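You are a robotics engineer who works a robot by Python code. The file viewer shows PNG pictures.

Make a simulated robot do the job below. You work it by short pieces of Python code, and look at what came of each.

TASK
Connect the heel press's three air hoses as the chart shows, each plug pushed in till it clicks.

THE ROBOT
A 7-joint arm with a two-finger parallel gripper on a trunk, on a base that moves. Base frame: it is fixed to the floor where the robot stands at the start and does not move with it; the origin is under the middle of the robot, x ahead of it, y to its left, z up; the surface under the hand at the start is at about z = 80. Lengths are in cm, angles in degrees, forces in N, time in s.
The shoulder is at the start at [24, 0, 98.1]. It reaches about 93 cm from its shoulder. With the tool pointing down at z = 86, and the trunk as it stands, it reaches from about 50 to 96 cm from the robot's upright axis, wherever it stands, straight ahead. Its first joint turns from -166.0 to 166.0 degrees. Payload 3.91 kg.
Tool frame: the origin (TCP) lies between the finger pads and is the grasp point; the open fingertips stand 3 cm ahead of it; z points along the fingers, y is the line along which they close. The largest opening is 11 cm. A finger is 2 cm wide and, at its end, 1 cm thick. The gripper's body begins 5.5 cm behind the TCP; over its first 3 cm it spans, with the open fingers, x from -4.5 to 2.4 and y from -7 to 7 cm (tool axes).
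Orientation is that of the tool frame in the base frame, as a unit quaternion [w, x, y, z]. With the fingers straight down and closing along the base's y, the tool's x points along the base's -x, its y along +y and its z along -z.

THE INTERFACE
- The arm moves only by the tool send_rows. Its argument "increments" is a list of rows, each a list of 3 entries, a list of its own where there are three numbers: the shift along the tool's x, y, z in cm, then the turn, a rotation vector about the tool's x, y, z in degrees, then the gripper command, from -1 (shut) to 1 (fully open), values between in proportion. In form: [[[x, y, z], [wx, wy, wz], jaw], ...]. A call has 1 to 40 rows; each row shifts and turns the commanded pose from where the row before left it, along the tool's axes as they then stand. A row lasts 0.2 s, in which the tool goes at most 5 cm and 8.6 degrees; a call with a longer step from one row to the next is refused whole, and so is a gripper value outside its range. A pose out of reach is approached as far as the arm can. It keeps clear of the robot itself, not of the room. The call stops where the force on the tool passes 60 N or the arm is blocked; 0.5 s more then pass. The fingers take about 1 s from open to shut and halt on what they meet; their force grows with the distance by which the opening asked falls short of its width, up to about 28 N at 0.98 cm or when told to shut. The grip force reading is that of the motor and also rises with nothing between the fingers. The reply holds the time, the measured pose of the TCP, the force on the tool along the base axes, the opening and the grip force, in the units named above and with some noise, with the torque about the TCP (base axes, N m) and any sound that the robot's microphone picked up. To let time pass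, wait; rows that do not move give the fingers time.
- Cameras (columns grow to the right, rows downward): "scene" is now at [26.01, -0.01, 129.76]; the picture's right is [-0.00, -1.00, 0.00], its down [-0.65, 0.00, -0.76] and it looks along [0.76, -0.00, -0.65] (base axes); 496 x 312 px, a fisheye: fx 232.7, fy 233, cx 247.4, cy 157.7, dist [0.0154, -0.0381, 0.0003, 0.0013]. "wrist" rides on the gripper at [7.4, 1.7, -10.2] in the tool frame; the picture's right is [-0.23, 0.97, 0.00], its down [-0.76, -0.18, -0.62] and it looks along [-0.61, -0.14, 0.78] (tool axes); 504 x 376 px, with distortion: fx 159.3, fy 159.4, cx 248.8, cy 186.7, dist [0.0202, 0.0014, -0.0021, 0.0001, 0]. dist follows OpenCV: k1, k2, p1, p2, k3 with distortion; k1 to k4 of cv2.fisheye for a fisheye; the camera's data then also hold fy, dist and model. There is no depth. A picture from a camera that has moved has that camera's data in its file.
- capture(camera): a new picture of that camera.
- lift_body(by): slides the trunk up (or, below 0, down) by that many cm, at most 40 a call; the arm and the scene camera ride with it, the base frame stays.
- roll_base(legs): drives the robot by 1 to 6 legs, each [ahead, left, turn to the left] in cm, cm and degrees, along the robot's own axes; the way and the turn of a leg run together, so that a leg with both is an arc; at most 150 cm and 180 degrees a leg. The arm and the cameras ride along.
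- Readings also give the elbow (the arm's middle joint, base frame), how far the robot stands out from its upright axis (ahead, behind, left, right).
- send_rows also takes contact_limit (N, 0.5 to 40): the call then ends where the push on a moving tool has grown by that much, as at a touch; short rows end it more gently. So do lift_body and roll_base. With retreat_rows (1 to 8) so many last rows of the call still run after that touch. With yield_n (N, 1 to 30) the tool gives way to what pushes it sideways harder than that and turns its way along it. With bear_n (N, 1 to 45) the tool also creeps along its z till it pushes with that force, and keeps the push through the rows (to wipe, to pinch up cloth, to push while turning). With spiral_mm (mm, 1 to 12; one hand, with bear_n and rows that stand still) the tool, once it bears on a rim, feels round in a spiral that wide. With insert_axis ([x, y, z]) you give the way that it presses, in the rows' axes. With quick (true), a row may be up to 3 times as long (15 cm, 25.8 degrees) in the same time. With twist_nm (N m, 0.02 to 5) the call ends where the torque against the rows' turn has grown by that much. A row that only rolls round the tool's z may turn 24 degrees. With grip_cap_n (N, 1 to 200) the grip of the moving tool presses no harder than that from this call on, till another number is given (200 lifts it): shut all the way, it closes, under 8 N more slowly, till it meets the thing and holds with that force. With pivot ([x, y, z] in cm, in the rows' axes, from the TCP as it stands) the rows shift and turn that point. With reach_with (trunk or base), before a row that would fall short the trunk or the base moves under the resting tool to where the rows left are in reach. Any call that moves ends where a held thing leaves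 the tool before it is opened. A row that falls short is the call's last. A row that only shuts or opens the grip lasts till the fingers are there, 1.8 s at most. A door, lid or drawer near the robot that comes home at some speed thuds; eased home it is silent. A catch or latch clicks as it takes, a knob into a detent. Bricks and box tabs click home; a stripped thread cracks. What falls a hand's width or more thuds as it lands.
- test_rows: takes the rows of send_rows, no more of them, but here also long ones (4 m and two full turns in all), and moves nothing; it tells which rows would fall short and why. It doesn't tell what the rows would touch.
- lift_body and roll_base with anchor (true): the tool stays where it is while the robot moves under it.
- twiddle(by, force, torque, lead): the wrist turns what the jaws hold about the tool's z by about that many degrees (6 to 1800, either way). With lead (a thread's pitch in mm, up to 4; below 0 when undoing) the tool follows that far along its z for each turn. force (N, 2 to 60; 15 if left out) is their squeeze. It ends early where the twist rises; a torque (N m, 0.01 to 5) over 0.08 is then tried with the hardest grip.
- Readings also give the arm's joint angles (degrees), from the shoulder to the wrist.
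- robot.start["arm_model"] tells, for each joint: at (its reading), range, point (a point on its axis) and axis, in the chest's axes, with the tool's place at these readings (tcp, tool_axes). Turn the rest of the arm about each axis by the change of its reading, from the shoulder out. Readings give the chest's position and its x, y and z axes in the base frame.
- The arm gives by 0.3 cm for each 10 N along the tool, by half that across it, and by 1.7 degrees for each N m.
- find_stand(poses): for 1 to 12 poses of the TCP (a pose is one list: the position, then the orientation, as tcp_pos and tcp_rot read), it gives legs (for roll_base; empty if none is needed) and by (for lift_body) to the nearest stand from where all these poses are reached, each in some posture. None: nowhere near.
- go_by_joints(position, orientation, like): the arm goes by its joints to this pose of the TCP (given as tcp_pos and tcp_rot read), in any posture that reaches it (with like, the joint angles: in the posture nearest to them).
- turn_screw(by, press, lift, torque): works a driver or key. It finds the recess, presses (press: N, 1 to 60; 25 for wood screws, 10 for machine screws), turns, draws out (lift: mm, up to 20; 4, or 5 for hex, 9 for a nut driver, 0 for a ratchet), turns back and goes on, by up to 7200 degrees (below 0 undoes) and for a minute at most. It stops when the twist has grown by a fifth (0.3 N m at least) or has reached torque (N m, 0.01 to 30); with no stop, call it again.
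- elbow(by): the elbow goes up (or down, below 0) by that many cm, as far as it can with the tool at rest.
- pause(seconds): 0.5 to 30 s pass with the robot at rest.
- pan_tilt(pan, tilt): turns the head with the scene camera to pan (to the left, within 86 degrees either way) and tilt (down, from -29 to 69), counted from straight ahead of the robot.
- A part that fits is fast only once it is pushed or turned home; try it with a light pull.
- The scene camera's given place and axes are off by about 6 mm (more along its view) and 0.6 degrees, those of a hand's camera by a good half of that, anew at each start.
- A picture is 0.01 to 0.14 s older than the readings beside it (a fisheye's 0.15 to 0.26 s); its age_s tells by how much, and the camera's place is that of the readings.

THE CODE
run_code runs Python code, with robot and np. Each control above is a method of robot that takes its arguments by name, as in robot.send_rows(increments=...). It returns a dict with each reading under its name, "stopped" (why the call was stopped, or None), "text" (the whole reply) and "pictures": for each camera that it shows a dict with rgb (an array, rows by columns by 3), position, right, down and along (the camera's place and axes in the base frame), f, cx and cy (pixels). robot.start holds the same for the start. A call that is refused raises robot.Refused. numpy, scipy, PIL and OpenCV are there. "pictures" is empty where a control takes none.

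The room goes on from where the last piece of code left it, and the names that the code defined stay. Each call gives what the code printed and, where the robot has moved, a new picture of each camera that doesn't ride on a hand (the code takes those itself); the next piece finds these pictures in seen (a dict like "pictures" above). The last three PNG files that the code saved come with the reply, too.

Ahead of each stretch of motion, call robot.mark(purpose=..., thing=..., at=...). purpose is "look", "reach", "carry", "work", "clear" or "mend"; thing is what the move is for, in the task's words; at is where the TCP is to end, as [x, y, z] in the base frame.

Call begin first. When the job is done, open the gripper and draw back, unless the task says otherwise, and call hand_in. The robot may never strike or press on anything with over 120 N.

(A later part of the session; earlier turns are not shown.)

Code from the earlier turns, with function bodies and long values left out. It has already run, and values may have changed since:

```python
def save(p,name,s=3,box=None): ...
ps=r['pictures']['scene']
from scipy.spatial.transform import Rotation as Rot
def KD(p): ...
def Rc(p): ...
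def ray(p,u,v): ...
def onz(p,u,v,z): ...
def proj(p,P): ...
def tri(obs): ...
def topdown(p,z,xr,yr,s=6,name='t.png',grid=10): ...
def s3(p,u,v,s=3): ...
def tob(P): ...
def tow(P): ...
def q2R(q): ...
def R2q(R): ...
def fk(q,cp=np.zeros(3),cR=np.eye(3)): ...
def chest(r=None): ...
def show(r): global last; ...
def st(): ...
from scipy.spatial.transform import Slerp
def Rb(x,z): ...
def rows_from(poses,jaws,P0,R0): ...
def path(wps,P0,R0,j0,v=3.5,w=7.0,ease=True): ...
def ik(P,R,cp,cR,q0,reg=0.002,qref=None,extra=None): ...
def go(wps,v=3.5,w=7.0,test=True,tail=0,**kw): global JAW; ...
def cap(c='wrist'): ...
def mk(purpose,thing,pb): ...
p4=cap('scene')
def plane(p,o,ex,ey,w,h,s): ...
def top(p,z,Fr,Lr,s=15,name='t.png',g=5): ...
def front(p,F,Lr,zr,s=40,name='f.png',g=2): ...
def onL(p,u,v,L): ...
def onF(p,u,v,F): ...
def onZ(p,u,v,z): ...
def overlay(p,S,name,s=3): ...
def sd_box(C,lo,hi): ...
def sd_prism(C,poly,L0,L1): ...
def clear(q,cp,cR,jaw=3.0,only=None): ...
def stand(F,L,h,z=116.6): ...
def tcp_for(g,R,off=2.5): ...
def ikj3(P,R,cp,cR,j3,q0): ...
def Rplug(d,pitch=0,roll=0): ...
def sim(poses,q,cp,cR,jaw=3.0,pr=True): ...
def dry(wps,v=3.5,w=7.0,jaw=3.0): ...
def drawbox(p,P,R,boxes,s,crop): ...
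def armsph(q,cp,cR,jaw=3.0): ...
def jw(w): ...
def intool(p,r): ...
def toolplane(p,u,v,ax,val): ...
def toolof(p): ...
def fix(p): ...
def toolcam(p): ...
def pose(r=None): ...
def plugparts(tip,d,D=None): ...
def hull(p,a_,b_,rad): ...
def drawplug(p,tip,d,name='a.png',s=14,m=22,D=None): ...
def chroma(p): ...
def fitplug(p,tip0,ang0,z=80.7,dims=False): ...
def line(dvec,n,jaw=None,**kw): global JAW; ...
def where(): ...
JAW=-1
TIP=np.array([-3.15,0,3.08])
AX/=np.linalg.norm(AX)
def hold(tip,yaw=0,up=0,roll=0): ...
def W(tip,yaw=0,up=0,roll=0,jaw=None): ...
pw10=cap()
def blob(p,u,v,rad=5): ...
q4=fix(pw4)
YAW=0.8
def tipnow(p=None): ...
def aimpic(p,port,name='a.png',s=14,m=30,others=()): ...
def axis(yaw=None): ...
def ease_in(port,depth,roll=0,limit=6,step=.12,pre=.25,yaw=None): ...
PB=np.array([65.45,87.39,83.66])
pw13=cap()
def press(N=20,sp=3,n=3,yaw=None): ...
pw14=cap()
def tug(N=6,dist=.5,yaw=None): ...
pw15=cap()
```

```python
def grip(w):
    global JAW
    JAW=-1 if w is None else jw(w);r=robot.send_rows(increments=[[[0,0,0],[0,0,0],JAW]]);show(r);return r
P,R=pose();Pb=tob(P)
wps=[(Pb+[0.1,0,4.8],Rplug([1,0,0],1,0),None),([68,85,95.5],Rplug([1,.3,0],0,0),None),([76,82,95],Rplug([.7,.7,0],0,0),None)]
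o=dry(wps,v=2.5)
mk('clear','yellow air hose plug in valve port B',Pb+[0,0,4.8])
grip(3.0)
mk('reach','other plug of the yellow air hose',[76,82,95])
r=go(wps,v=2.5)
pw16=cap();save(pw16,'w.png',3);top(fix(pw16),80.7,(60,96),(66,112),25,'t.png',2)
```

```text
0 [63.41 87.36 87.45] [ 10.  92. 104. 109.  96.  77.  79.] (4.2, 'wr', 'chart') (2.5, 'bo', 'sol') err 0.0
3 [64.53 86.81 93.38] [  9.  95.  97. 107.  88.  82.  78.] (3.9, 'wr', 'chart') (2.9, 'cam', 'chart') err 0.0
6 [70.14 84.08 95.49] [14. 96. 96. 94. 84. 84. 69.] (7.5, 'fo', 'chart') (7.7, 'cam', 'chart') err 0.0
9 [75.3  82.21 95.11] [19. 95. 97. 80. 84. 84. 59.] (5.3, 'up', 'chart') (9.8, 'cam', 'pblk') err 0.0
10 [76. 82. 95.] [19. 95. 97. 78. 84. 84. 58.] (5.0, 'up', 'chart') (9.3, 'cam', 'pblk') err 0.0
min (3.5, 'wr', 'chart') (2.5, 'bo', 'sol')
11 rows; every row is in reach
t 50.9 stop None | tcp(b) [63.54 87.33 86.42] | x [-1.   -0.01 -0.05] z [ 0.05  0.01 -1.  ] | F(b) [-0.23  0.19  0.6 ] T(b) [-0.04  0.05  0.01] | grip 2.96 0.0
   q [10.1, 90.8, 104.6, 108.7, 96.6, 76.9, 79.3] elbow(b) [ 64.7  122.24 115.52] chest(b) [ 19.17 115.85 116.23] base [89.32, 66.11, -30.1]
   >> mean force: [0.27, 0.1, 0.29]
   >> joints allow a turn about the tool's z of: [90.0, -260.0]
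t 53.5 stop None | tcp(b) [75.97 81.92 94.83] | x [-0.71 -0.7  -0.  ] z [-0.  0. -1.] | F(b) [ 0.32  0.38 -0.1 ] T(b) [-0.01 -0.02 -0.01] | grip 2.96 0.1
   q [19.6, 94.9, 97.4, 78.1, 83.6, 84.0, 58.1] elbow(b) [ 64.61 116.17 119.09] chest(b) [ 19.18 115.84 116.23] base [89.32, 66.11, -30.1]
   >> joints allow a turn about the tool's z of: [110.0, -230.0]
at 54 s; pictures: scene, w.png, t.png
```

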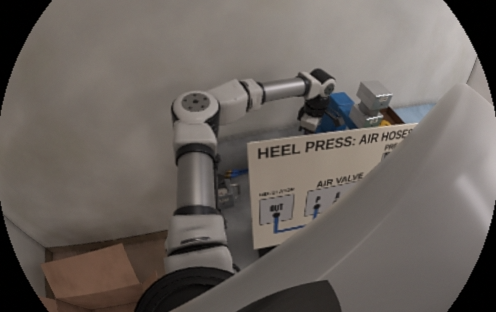

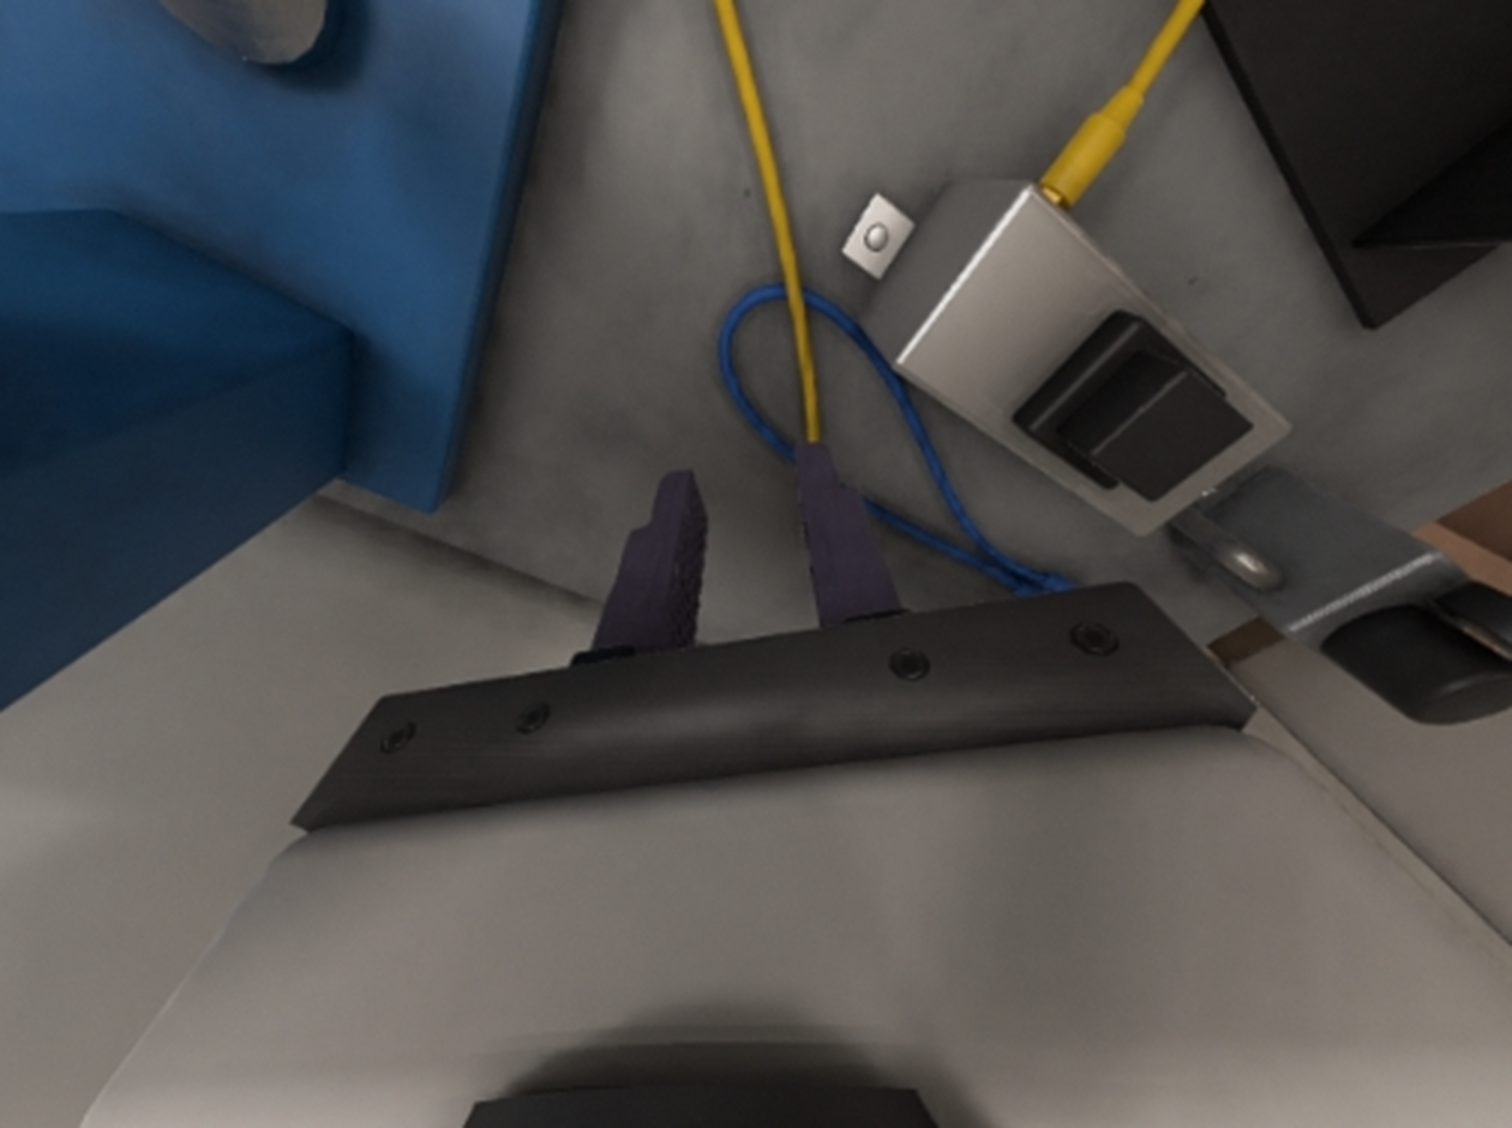

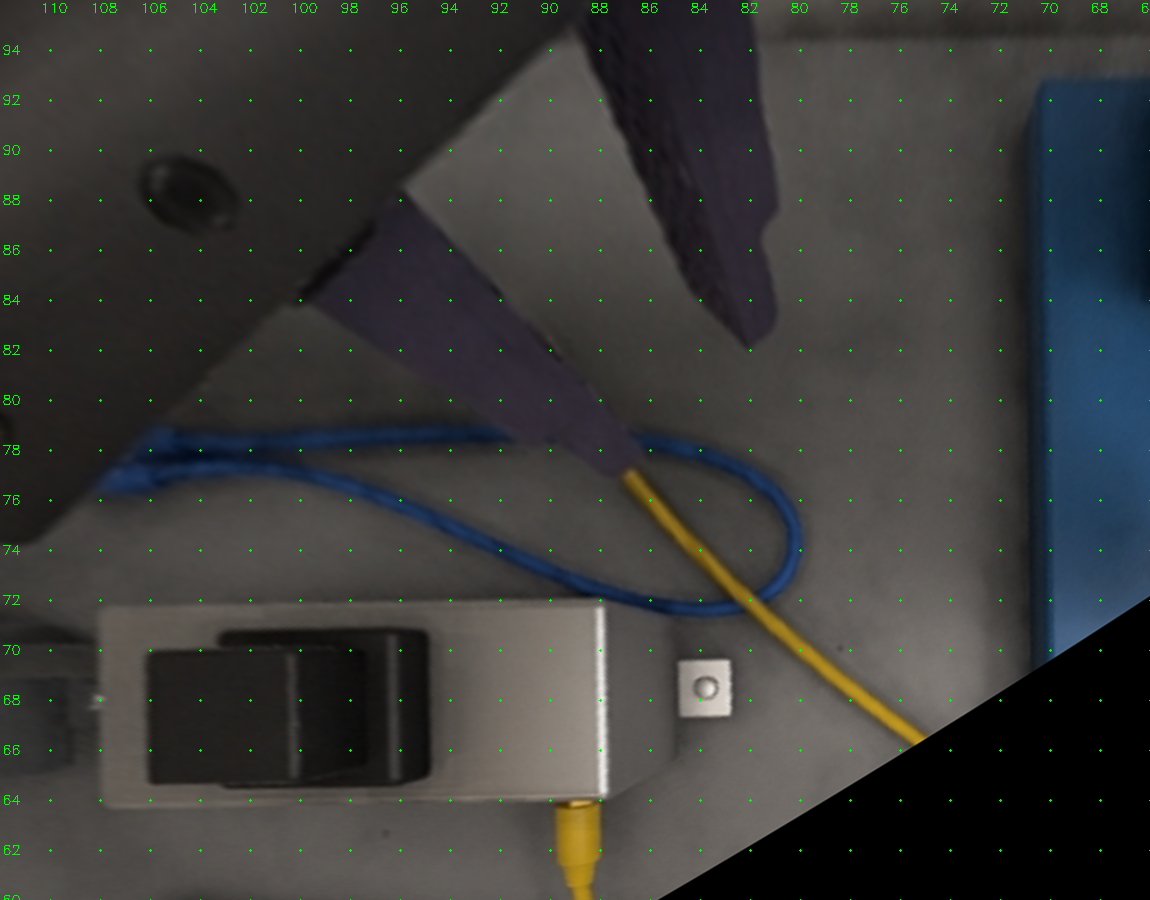

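```python
PB=np.array([65.5,87.39,83.66])
def setgrip(pitch,back=3.3,off=2.55):
    global TIP,AX
    a_=np.radians(pitch);AX=np.array([-np.cos(a_),0,np.sin(a_)]);TIP=np.array([0,0,off])+back*AX
PU=np.array([68.4,62.3,101.7])
for pit,ro in [(-6,70),(-6,85),(0,70),(0,85)]:
    setgrip(pit);print('--- pitch',pit,'roll',ro)
    wps=[W([82.5,92,81],40),W([80,88,88],35),W([72,76,97],15,0,ro*.4),W([67.3,67,101.5],0,0,ro*.85),W(PU-[.6,0,0],YAW,0,ro),W(PU+[1.4,0,0],YAW,0,ro)]
    o=dry(wps,v=2.5,jaw=1.4)
```

```text
--- pitch -6 roll 70
0 [76.45 82.91 93.53] [18. 94. 98. 78. 84. 83. 59.] (5.5, 'up', 'chart') (9.4, 'bo', 'sol') err 0.0
3 [79.3  88.23 85.89] [ 12.  87. 102.  77.  87.  77.  69.] (9.0, 'up', 'chart') (4.0, 'bo', 'sol') err 0.0
6 [80.18 90.05 83.54] [ 10.  85. 102.  75.  86.  76.  75.] (8.4, 'wr', 'wall') (4.5, 'bo', 'valve') err 0.0
9 [78.05 86.98 89.47] [12. 89. 98. 79. 83. 80. 74.] (8.9, 'up', 'chart') (5.5, 'bo', 'sol') err 0.0
12 [74.47 82.8  94.32] [10. 91. 94. 89. 85. 74. 75.] (9.6, 'fo', 'chart') (8.4, 'bo', 'sol') err 0.0
15 [70.13 78.09 98.11] [10. 91. 90. 98. 89. 66. 75.] (8.4, 'wr', 'chart') (6.8, 'cam', 'chart') err 0.0
18 [ 66.67  73.96 100.95] [  8.  86.  86. 104.  94.  55.  80.] (5.5, 'wr', 'chart') (3.5, 'cam', 'chart') err 0.0
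21 [ 64.3   69.8  102.76] [  9.  77.  84. 105.  95.  42.  93.] (5.7, 'wr', 'chart') (2.8, 'cam', 'chart') err 0.0
24 [ 65.66  64.64 102.57] [ 14.  70.  82.  97.  94.  31. 103.] (6.2, 'el', 'knob') (1.3, 'bo', 'pblk') err 0.0
25 [ 66.73  64.64 102.57] [ 14.  70.  81.  95.  92.  31. 106.] (6.1, 'el', 'knob') (1.3, 'bo', 'pblk') err 0.0
min (5.0, 'wr', 'chart') (1.1, 'cam', 'supR')
26 rows; every row is in reach
--- pitch -6 roll 85
0 [76.47 82.95 93.48] [18. 94. 98. 78. 84. 83. 59.] (5.6, 'up', 'chart') (9.3, 'bo', 'sol') err 0.0
3 [79.37 88.37 85.7 ] [ 12.  87. 102.  77.  87.  77.  69.] (9.1, 'up', 'chart') (4.1, 'bo', 'sol') err 0.0
6 [80.16 90.03 83.58] [ 10.  85. 102.  75.  86.  76.  76.] (8.4, 'wr', 'wall') (4.5, 'bo', 'valve') err 0.0
9 [77.71 86.52 90.17] [13. 90. 98. 79. 83. 80. 74.] (8.7, 'up', 'chart') (6.0, 'bo', 'sol') err 0.0
12 [73.67 82.06 95.02] [ 9. 91. 93. 92. 87. 71. 74.] (9.9, 'fo', 'chart') (8.5, 'bo', 'sol') err 0.0
15 [69.25 77.29 98.68] [  7.  89.  89. 102.  93.  59.  75.] (7.1, 'wr', 'chart') (5.8, 'cam', 'chart') err 0.0
18 [ 66.19  73.75 100.96] [  4.  81.  87. 108.  99.  45.  81.] (5.7, 'wr', 'chart') (3.6, 'cam', 'chart') err 0.0
21 [ 64.3   70.09 102.25] [  5.  71.  86. 107.  96.  30. 100.] (7.0, 'wr', 'chart') (3.7, 'cam', 'chart') err 0.0
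24 [ 65.62  64.78 101.92] [ 12.  59.  80.  96.  83.  21. 126.] (1.4, 'fo', 'knob') (1.6, 'cam', 'supR') err 0.0
25 [ 66.73  64.78 101.92] [ 13.  58.  78.  94.  80.  23. 130.] (1.1, 'fo', 'knob') (2.5, 'cam', 'supR') err 0.0
min (1.1, 'fo', 'knob') (1.1, 'cam', 'supR')
26 rows; every row is in reach
--- pitch 0 roll 70
0 [76.43 82.9  93.53] [18. 94. 98. 78. 84. 83. 59.] (5.5, 'up', 'chart') (9.4, 'bo', 'sol') err 0.0
3 [79.17 88.12 85.87] [ 13.  88. 103.  78.  89.  77.  66.] (8.6, 'up', 'chart') (3.6, 'bo', 'sol') err 0.0
6 [79.97 89.88 83.55] [ 11.  87. 104.  78.  90.  75.  70.] (9.5, 'up', 'chart') (3.8, 'bo', 'valve') err 0.0
9 [77.79 86.77 89.57] [ 13.  91. 101.  81.  87.  80.  70.] (8.2, 'up', 'chart') (5.1, 'bo', 'sol') err 0.0
12 [74.18 82.62 94.38] [11. 93. 96. 91. 89. 74. 69.] (8.8, 'fo', 'chart') (8.5, 'bo', 'sol') err 0.0
15 [69.83 77.96 98.15] [ 10.  94.  92. 101.  94.  65.  69.] (6.1, 'wr', 'chart') (5.7, 'cam', 'chart') err 0.0
18 [ 66.38  73.9  100.98] [  9.  90.  89. 107. 101.  53.  71.] (3.3, 'wr', 'chart') (2.4, 'cam', 'chart') err 0.0
21 [ 64.03  69.79 102.77] [  8.  81.  87. 109. 107.  38.  78.] (3.6, 'wr', 'chart') (1.5, 'cam', 'chart') err 0.0
24 [ 65.39  64.65 102.57] [ 13.  75.  87. 101. 112.  26.  82.] (6.2, 'wr', 'chart') (0.2, 'cam', 'supR') err 0.0
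25 [ 66.47  64.65 102.57] [ 13.  76.  88.  99. 109.  25.  85.] (7.2, 'wr', 'chart') (1.2, 'cam', 'supR') err 0.0
min (2.9, 'wr', 'chart') (-0.4, 'cam', 'supR')
26 rows; every row is in reach
--- pitch 0 roll 85
0 [76.45 82.93 93.48] [18. 94. 98. 78. 84. 83. 59.] (5.5, 'up', 'chart') (9.3, 'bo', 'sol') err 0.0
3 [79.24 88.26 85.68] [ 13.  88. 103.  78.  89.  77.  66.] (8.7, 'up', 'chart') (3.7, 'bo', 'sol') err 0.0
6 [79.95 89.85 83.62] [ 11.  87. 104.  78.  90.  75.  71.] (9.5, 'up', 'chart') (3.8, 'bo', 'valve') err 0.0
9 [77.46 86.32 90.26] [ 14.  92. 100.  81.  87.  80.  70.] (7.9, 'up', 'chart') (5.6, 'bo', 'sol') err 0.0
12 [73.38 81.89 95.09] [ 9. 93. 95. 95. 91. 70. 68.] (8.9, 'fo', 'chart') (8.6, 'bo', 'sol') err 0.0
15 [68.95 77.18 98.72] [  7.  92.  91. 106. 100.  59.  67.] (5.0, 'wr', 'chart') (4.7, 'cam', 'chart') err 0.0
18 [ 65.9   73.7  100.98] [  4.  85.  90. 112. 110.  44.  69.] (3.6, 'wr', 'chart') (2.4, 'cam', 'chart') err 0.0
21 [ 64.03  70.08 102.26] [  4.  76.  90. 111. 115.  26.  78.] (5.0, 'wr', 'chart') (2.4, 'cam', 'chart') err 0.0
24 [ 65.36  64.79 101.92] [ 11.  68.  90. 101. 120.   9.  82.] (4.9, 'fo', 'knob') (0.0, 'cam', 'supR') err 0.0
25 [ 66.46  64.79 101.92] [ 11.  72.  93.  99. 117.   5.  82.] (6.5, 'fo', 'knob') (0.9, 'cam', 'supR') err 0.0
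min (3.6, 'wr', 'chart') (-0.3, 'cam', 'supR')
26 rows; every row is in reach
at 54 s; pictures: scene
```

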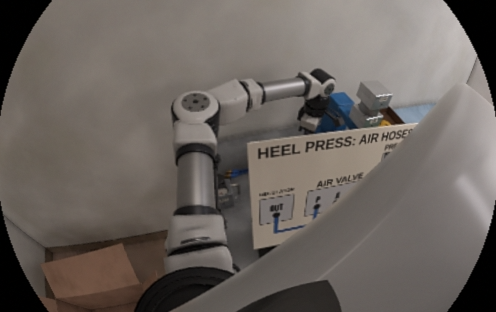

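```python
Rg=Rplug([np.cos(np.radians(40)),np.sin(np.radians(40)),0],-6,0)
wps=[([80.0,89.0,89.5],Rg,None)]
o=dry(wps,v=2.5)
mk('reach','other plug of the yellow air hose',[80.3,89.8,83.3])
r=go(wps,v=2.5)
pw17=cap();save(pw17,'w.png',3);top(fix(pw17),80.7,(70,90),(80,112),40,'t.png',2)
```

```text
0 [76.24 82.54 94.53] [19. 94. 97. 78. 83. 84. 59.] (5.3, 'up', 'chart') (10.0, 'cam', 'pblk') err 0.0
3 [78.93 87.15 90.94] [12. 91. 98. 78. 84. 81. 69.] (8.7, 'up', 'chart') (7.0, 'bo', 'sol') err 0.0
5 [80.  89.  89.5] [10. 89. 98. 77. 83. 80. 74.] (8.5, 'wr', 'wall') (6.7, 'bo', 'sol') err 0.0
min (5.3, 'up', 'chart') (6.7, 'bo', 'sol')
6 rows; every row is in reach
t 55.1 stop None | tcp(b) [80.03 89.03 89.44] | x [-0.76 -0.64  0.1 ] z [-0.07 -0.07 -0.99] | F(b) [-0.29  0.11 -0.4 ] T(b) [ 0.02 -0.03 -0.01] | grip 2.96 0.1
   q [10.1, 88.9, 98.4, 77.5, 83.7, 79.5, 73.3] elbow(b) [ 64.57 121.93 115.11] chest(b) [ 19.16 115.84 116.23] base [89.32, 66.11, -30.1]
   >> joints allow a turn about the tool's z of: [90.0, -250.0]
at 55 s; pictures: scene, w.png, t.png
```

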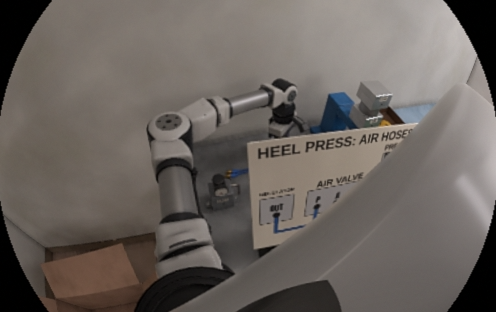

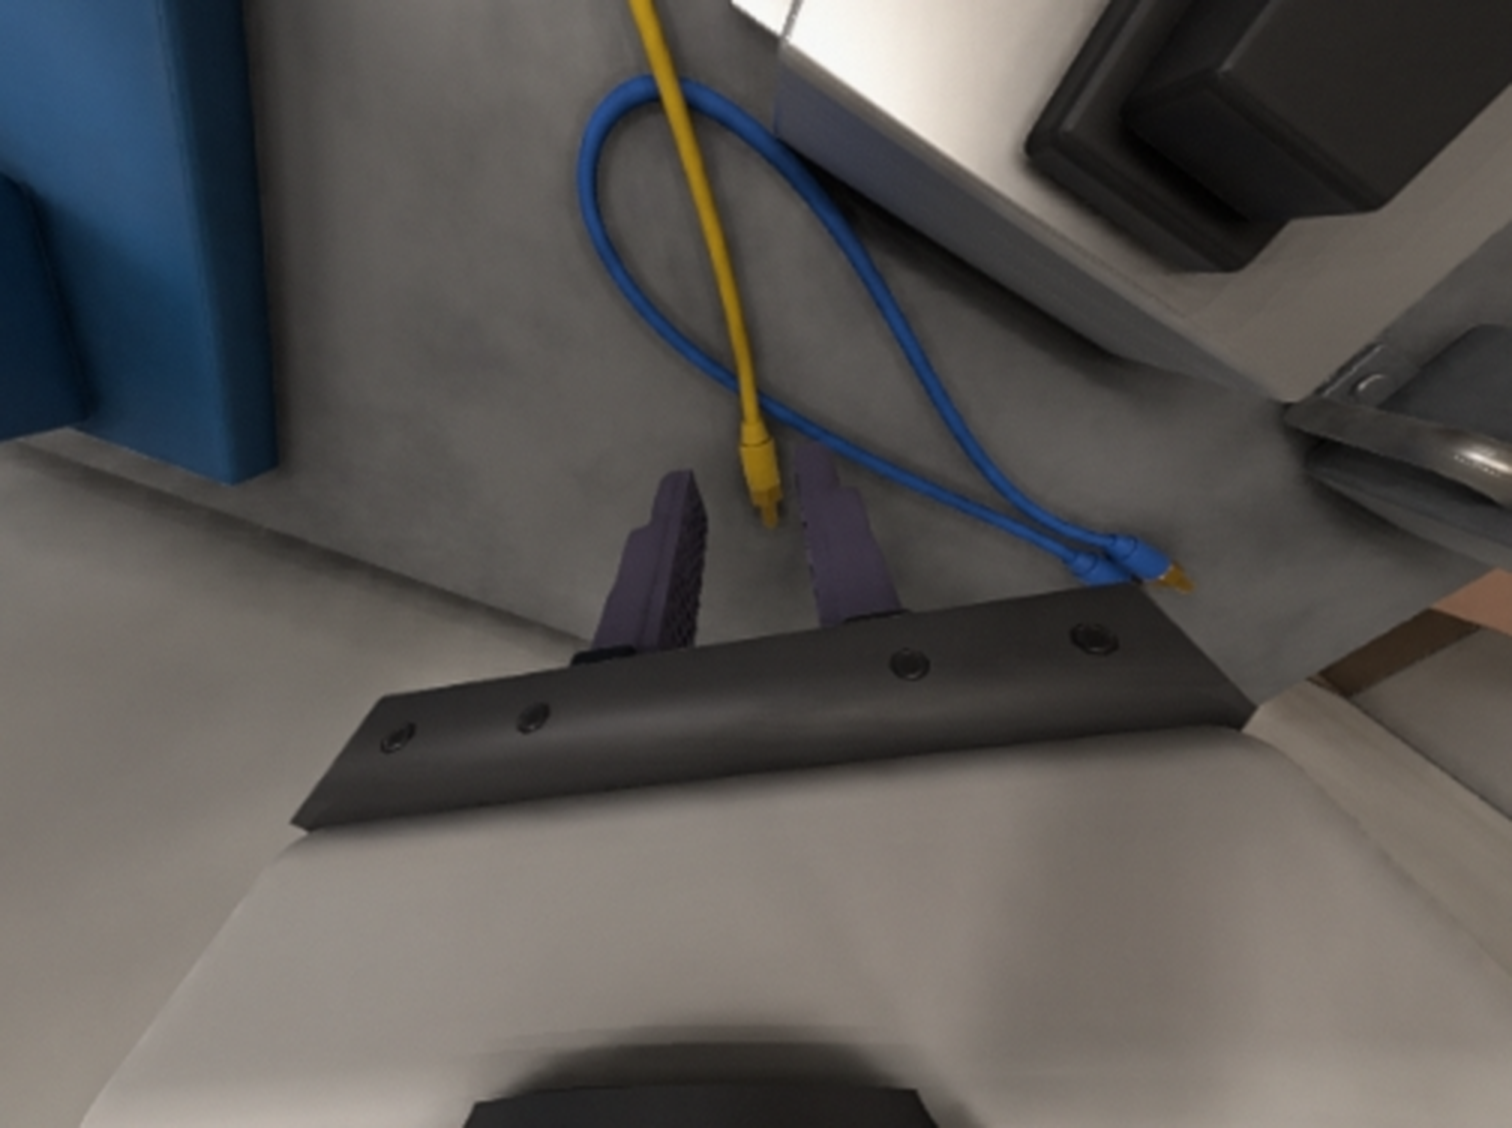

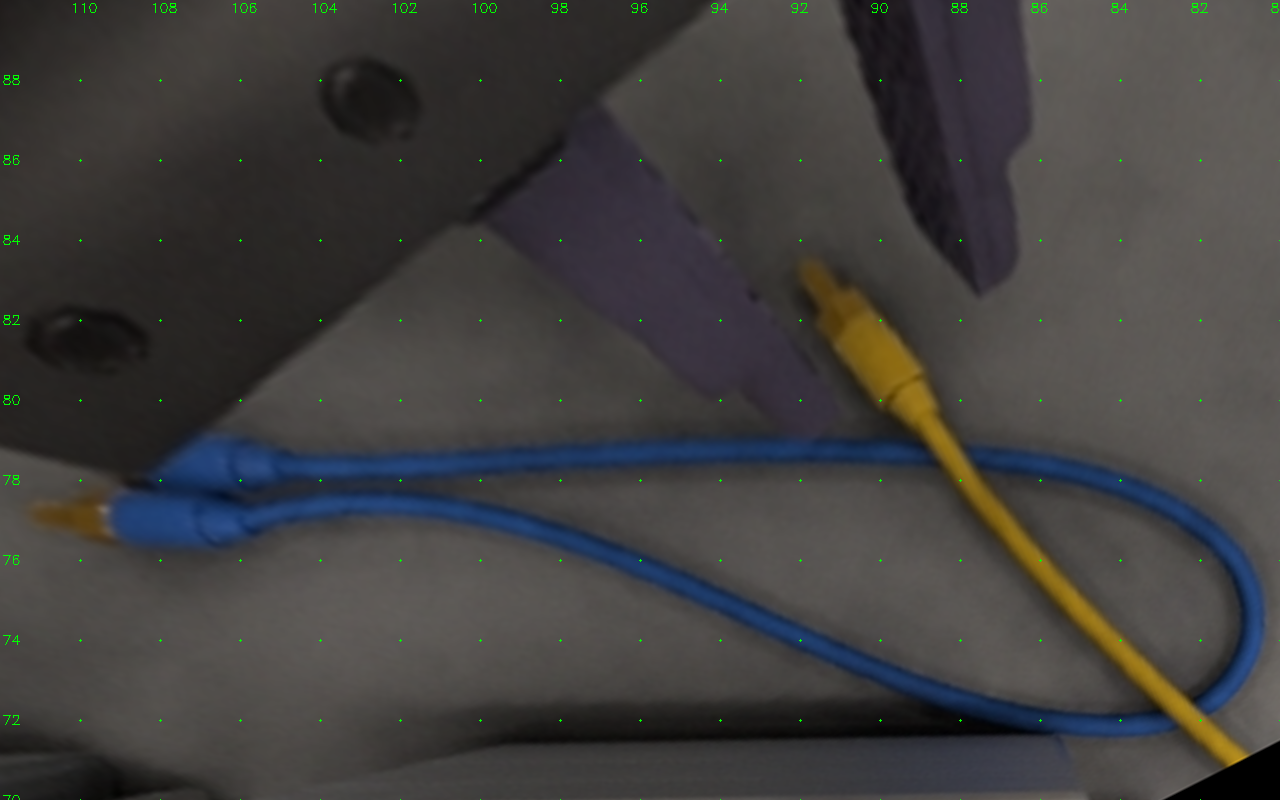

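```python
DIM=dict(ls=1.4,rs=.31,lh=.8,rh=.68,lg=2.0,rg=.68,lb=.75,rb=.46)
x,c,g=fitplug(pw17,(83.3,91.8),35,z=80.72);print(x,c)
def graspose(g,pitch,back=3.3,dy_=0.0,clr=.12):
    d=tob(g[1]);R=Rplug(d,pitch,0);gp=tob(g[0])-back*d;zt=80+clr+3*np.cos(np.radians(pitch))+.92*abs(np.sin(np.radians(pitch)))
    off=(zt-gp[2])/np.cos(np.radians(pitch));return tob(tcp_for(gp,R,off)+R[:,1]*dy_),R
Pg,Rg=graspose(g,-6,dy_=-.1);print(Pg)
r=go([(Pg+[0,0,1.8],Rg,jw(2.3)),(Pg,Rg,None)],v=1.5,contact_limit=6)
pw18=cap();where();x,c,g=fitplug(pw18,x[:2],x[2],z=80.72);print(x,c);P,R=pose();print('tip in tool',R.T@(g[0]-P),R.T@g[1]);drawplug(fix(pw18),*g,s=10,m=30)
```

```text
[83.44 91.89 37.79] 31.90613292538362
[81.1  89.95 83.2 ]
t 58.5 stop stopped in row 7: the force on the tool changed by as much as was asked; the commanded pose now lies on the row's line, as far along as the tool got | tcp(b) [81.11 89.64 83.43] | x [-0.79 -0.61  0.1 ] z [-0.08 -0.07 -0.99] | F(b) [0.79 0.64 0.5 ] T(b) [-0.01  0.05  0.04] | grip 2.29 0.1
   q [11.4, 84.1, 101.5, 72.3, 86.3, 75.9, 79.2] elbow(b) [ 64.23 121.2  111.78] chest(b) [ 19.16 115.86 116.23] base [89.32, 66.11, -30.1]
   >> joints allow a turn about the tool's z of: [90.0, -250.0]
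   >> stopped in row 7: the force on the tool changed by as much as was asked; the commanded pose now lies on the row's line, as far along as the tool got
   cam-derived tcp [81.11 89.71 83.52] x [-0.787, -0.608, 0.105] z [-0.082, -0.066, -0.994]
[83.33 91.76 38.05] 16.294199123101553
tip in tool [-3.29  0.28  2.47] [-0.99  0.01 -0.1 ]
at 59 s; pictures: scene, a.png
```

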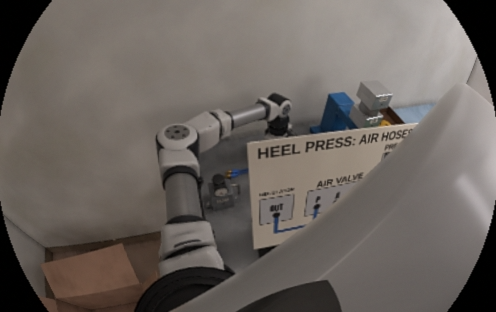

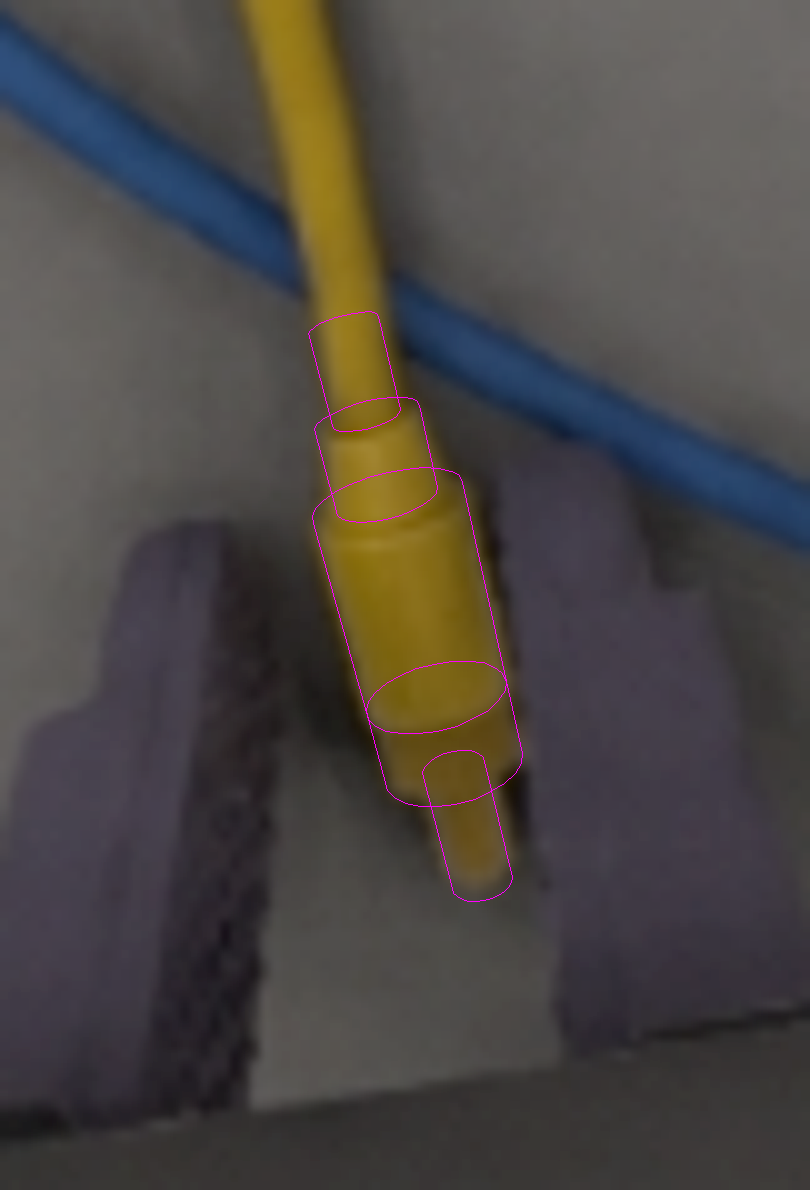

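```python
r=robot.send_rows(increments=[[[0,0,0],[0,0,0],jw(1.65)],[[-.04,0,.1],[0,0,0],jw(1.65)],[[-.03,0,.1],[0,0,0],jw(1.65)],[[0,0,.1],[0,0,0],jw(1.65)]],contact_limit=6);JAW=jw(1.65);show(r);where()
pw19=cap();x,c,g=fitplug(pw19,x[:2],x[2],z=80.72);P,R=pose();print('tip in tool',R.T@(g[0]-P),R.T@g[1])
if tob(P)[2]<83.36:
    grip(None);pw20=cap();P,R=pose();TIP=R.T@(g[0]-P);TIP[1]=0;AX=R.T@g[1];AX[1]=0;AX/=np.linalg.norm(AX);print(TIP,AX)
    drawplug(fix(pw20),P+R@TIP,R@AX,s=10,m=30)
else: drawplug(fix(pw19),*g,s=10,m=30)
```

```text
t 59.9 stop None | tcp(b) [81.22 89.69 83.25] | x [-0.79 -0.61  0.1 ] z [-0.08 -0.06 -0.99] | F(b) [ 0.31 -0.26  2.  ] T(b) [0.03 0.01 0.03] | grip 1.59 0.0
   q [11.4, 83.9, 101.6, 72.1, 86.3, 75.8, 79.4] elbow(b) [ 64.53 121.31 111.61] chest(b) [ 19.16 115.86 116.24] base [89.32, 66.11, -30.1]
   >> joints allow a turn about the tool's z of: [90.0, -250.0]
   cam-derived tcp [81.04 89.79 83.27] x [-0.788, -0.607, 0.106] z [-0.082, -0.067, -0.994]
tip in tool [-3.13 -0.06  2.18] [-0.99 -0.04 -0.1 ]
t 61.0 stop None | tcp(b) [81.09 89.69 83.09] | x [-0.79 -0.61  0.1 ] z [-0.08 -0.06 -0.99] | F(b) [-0.06 -0.08  0.  ] T(b) [-0.01  0.01 -0.02] | grip 1.26 28.3
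   q [11.4, 83.9, 101.7, 72.1, 86.4, 75.7, 79.3] elbow(b) [ 64.53 121.44 111.57] chest(b) [ 19.17 115.85 116.23] base [89.32, 66.11, -30.1]
   >> mean force: [-0.04, 0.09, 0.28]
   >> joints allow a turn about the tool's z of: [90.0, -250.0]
[-3.14  0.    2.18] [-0.99  0.   -0.11]
at 61 s; pictures: scene, a.png
```

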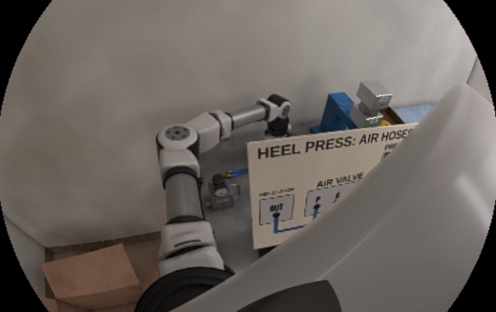

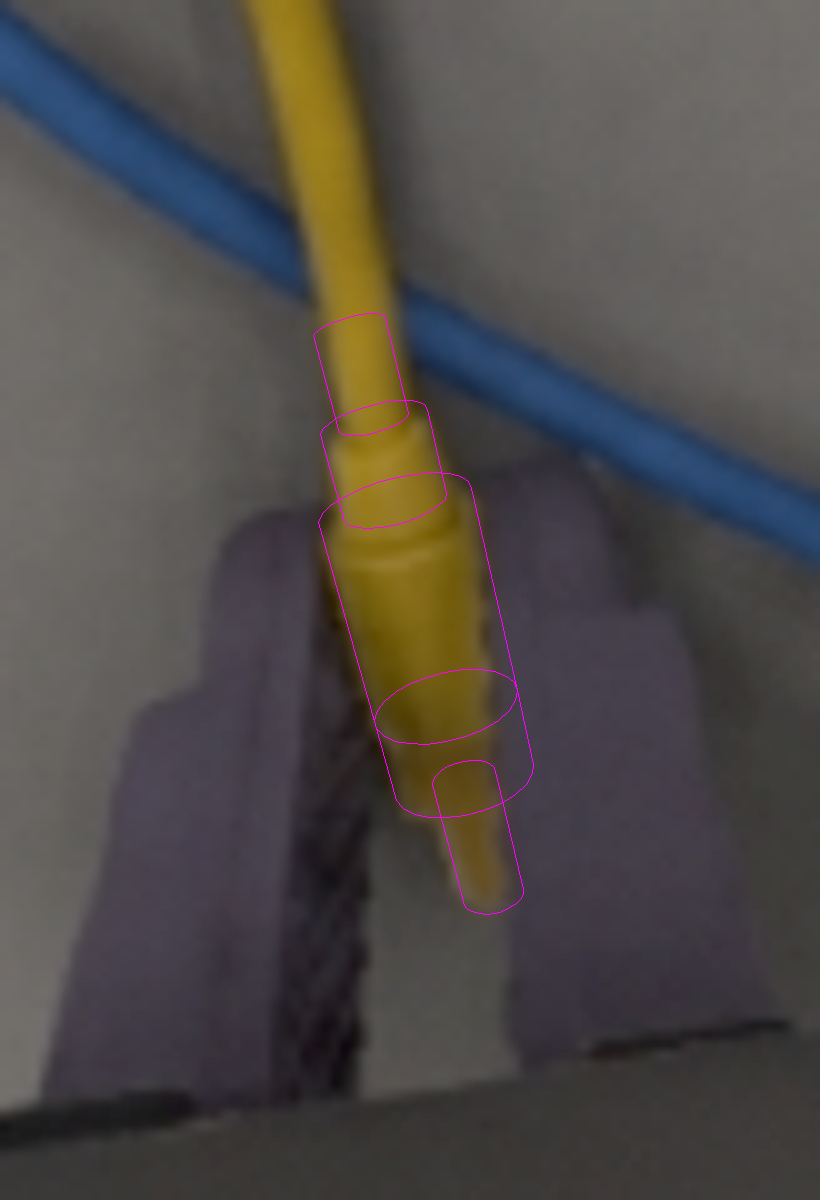

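```python
TIP=np.array([-3.24,0,2.3]);AX=np.array([-.9986,0,-.052]);RO=73
wps=[W([82,90.5,87],36,-3),W([75,79,96],18,0,25),W([69,70,101.5],4,0,55)]
o=dry(wps+[W([67.3,66,101.7],0,0,68),W(PU-[.6,0,0],YAW,0,RO),W(PU+[1.4,0,0],YAW,0,RO)],v=2.5,jaw=1.4)
mk('carry','yellow air hose plug to press port UP',hold(PU-[.6,0,0],YAW,0,RO)[0])
r=go(wps,v=2.5)
pw21=cap();save(pw21,'w.png',3);print(tipnow(pw21));front(fix(pw21),68.4,(56,68),(95,116),45,'f.png',1)
```

```text
0 [80.99 89.7  84.13] [ 11.  85. 101.  73.  86.  77.  79.] (7.5, 'wr', 'wall') (5.5, 'cam', 'sol') err 0.0
3 [79.3  88.51 90.25] [10. 89. 98. 79. 83. 79. 77.] (9.4, 'wr', 'wall') (6.8, 'bo', 'sol') err 0.0
6 [75.72 84.23 94.76] [ 7. 91. 94. 91. 87. 72. 76.] (10.6, 'fo', 'chart') (8.4, 'bo', 'sol') err 0.0
9 [71.58 78.87 98.36] [ 8. 91. 90. 99. 92. 64. 75.] (8.5, 'wr', 'chart') (7.6, 'cam', 'chart') err 0.0
12 [ 67.68  74.49 101.98] [  6.  86.  86. 106.  98.  51.  79.] (5.4, 'wr', 'chart') (3.9, 'cam', 'chart') err 0.0
15 [ 64.52  69.71 102.76] [  7.  76.  86. 107. 104.  35.  87.] (5.3, 'wr', 'chart') (2.7, 'cam', 'chart') err 0.0
18 [ 65.56  64.61 102.42] [ 13.  71.  85.  99. 102.  24.  95.] (6.8, 'el', 'knob') (1.0, 'cam', 'supR') err 0.0
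19 [ 66.65  64.61 102.42] [13. 72. 85. 97. 98. 24. 99.] (6.9, 'el', 'knob') (1.8, 'bo', 'pblk') err 0.0
min (4.9, 'wr', 'chart') (0.4, 'cam', 'supR')
20 rows; every row is in reach
t 64.5 stop None | tcp(b) [ 65.7   71.9  102.85] | x [-1.   -0.03  0.03] z [ 0.01 -0.82 -0.57] | F(b) [ 0.45  0.54 -1.  ] T(b) [ 0.01 -0.03 -0.02] | grip 1.25 28.0
   q [5.7, 81.0, 86.0, 108.0, 101.8, 41.5, 82.7] elbow(b) [ 64.06 124.85 110.65] chest(b) [ 19.17 115.85 116.23] base [89.32, 66.11, -30.1]
   >> joints allow a turn about the tool's z of: [90.0, -270.0]
(array([ 68.87,  69.98, 101.51]), array([ 1.  ,  0.07, -0.  ]))
at 64 s; pictures: scene, w.png, f.png
```

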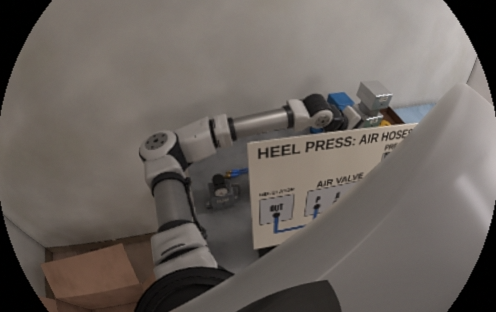

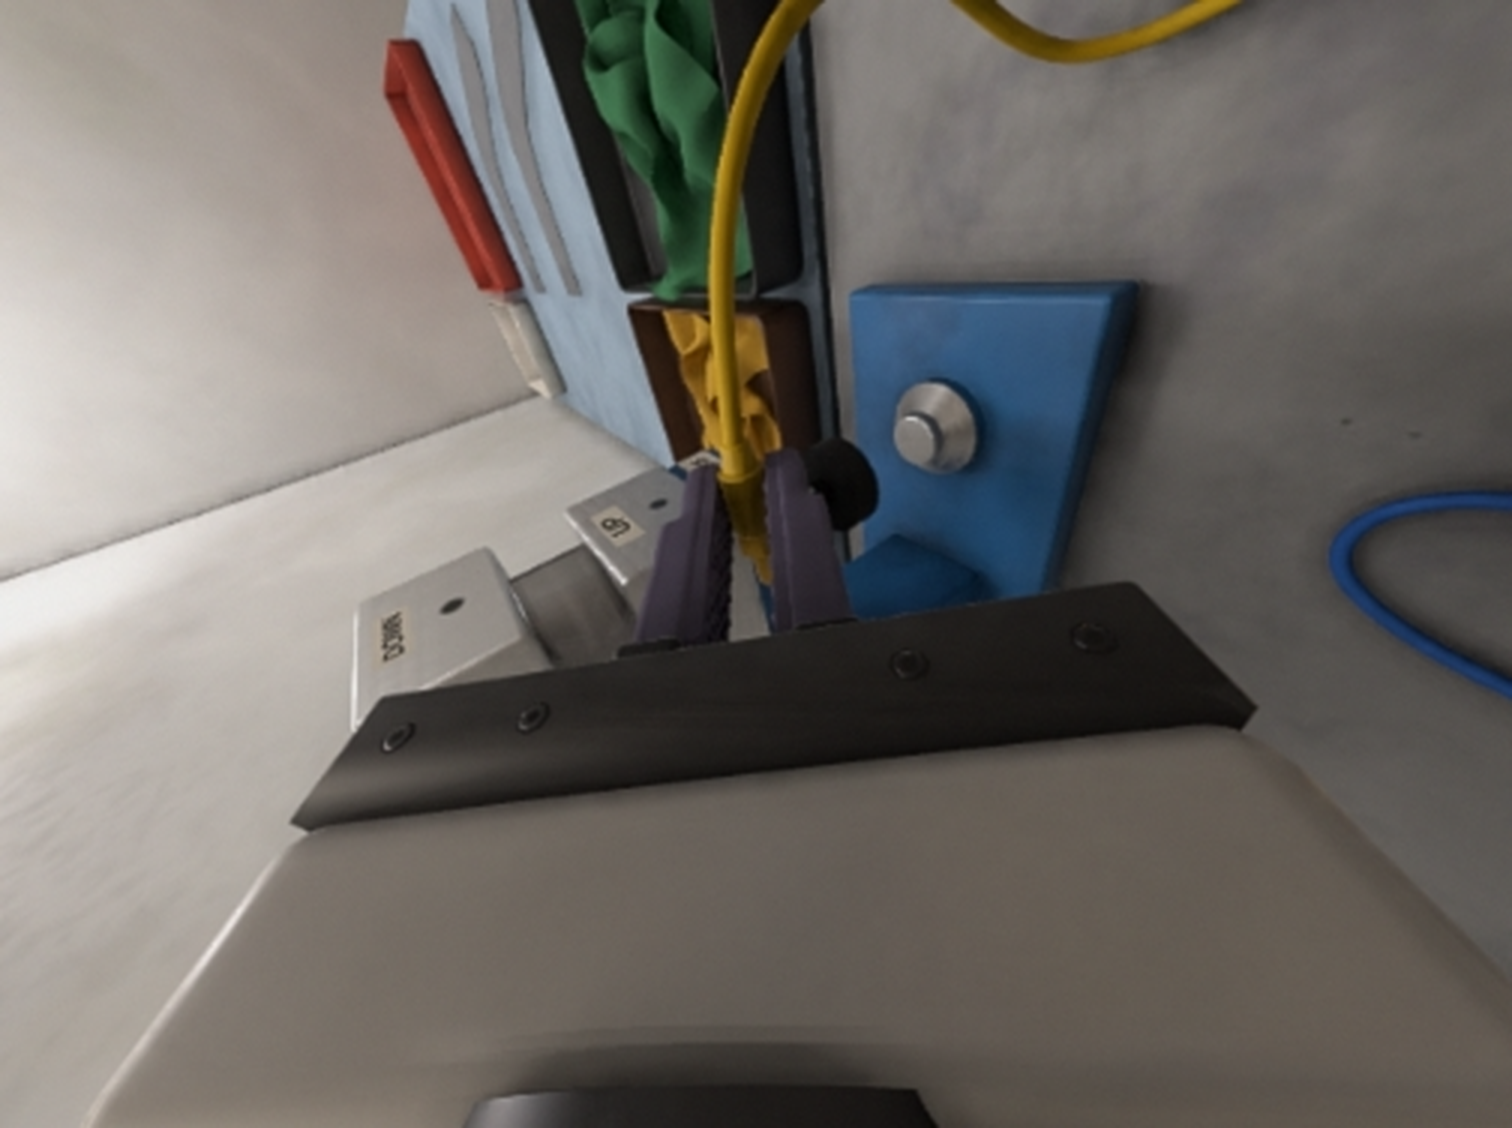

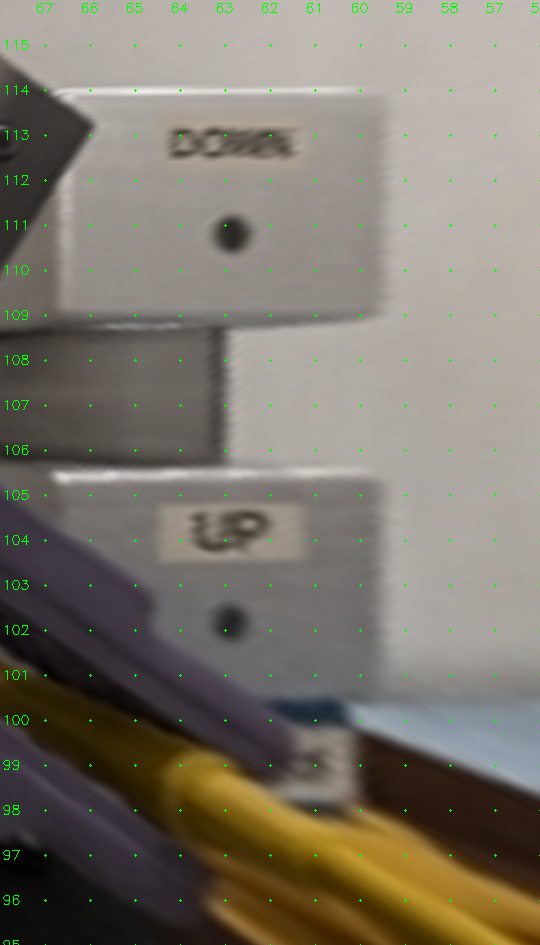

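```python
q21=fix(pw21)
oU=[(q21,*blob(pw21,*s3(0,658,504)[1:],4.5))];oD=[(q21,*blob(pw21,*s3(0,453,605)[1:],6))]
print('U',[tob(tri(oU+o)[0]) for o in([s3(q4,404,413)],[s3(ps,869,266)])])
print('D',[tob(tri(oD+o)[0]) for o in([s3(q4,332,490)],[s3(ps,877,183)],[s3(p4,1160,531)])])
for k,o in dict(topR=[s3(q21,357,606),s3(q4,243,540)],lowR=[s3(q21,567,510),s3(q4,338,457)],lowL=[s3(q21,625,586),s3(q4,432,432)],baseL=[s3(q21,1112,291),s3(fix(pw10),505,377),s3(fix(pw15),330,562)],baseR=[s3(q21,851,294),s3(fix(pw10),180,443)]).items():
    X,e=tri(o); print(k,tob(X),e)
PU=np.array([68.8,62.3,102.0])
wps=[W([67.7,66,102.0],1,0,68)]
o=dry(wps,v=1.5,jaw=1.4)
r=go(wps,v=1.5,contact_limit=8)
pw22=cap();save(pw22,'w.png',3);print(tipnow(pw22));front(fix(pw22),68.8,(56,68),(95,116),45,'f.png',1)
```

```text
U [array([ 68.41,  62.83, 102.14]), array([ 68.6 ,  62.36, 101.82])]
D [array([ 68.82,  62.26, 110.91]), array([ 68.61,  62.39, 110.72]), array([ 68.59,  63.14, 110.9 ])]
topR [ 68.99  58.64 114.28] [array([0.6, 0.6]), array([-0.8, -0.3])]
lowR [ 69.11  58.52 105.21] [array([0.5, 0.6]), array([-0.6, -0.3])]
lowL [ 68.95  66.23 105.37] [array([0.1, 0.1]), array([-0.1, -0. ])]
baseL [65.72 69.09 80.3 ] [array([ 1.6, -0.7]), array([-3.2, -1. ]), array([3. , 1.3])]
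baseR [66.55 51.34 79.47] [array([ 0.1, -0.6]), array([0.3, 0.7])]
0 [ 65.51  71.39 102.92] [  6.  80.  86. 108. 102.  40.  83.] (5.0, 'wr', 'chart') (2.9, 'cam', 'chart') err 0.0
3 [ 64.66  68.62 102.92] [  8.  75.  86. 106. 104.  31.  88.] (5.8, 'wr', 'chart') (3.0, 'cam', 'chart') err 0.0
4 [ 64.54  68.23 102.92] [  8.  74.  86. 106. 104.  30.  89.] (5.9, 'wr', 'chart') (3.1, 'cam', 'chart') err 0.0
min (5.0, 'wr', 'chart') (2.9, 'cam', 'chart')
5 rows; every row is in reach
t 66.4 stop None | tcp(b) [ 64.72  68.34 102.79] | x [-1.    0.03  0.01] z [-0.03 -0.93 -0.37] | F(b) [-0.08 -0.72 -0.7 ] T(b) [ 0.02 -0.03 -0.01] | grip 1.25 27.7
   q [7.8, 73.7, 86.3, 105.7, 104.4, 29.8, 89.6] elbow(b) [ 63.15 123.2  106.18] chest(b) [ 19.18 115.84 116.23] base [89.32, 66.11, -30.1]
   >> joints allow a turn about the tool's z of: [160.0, -280.0]
(array([ 67.8 ,  66.06, 101.84]), array([1.  , 0.02, 0.  ]))
at 66 s; pictures: scene, w.png, f.png
```

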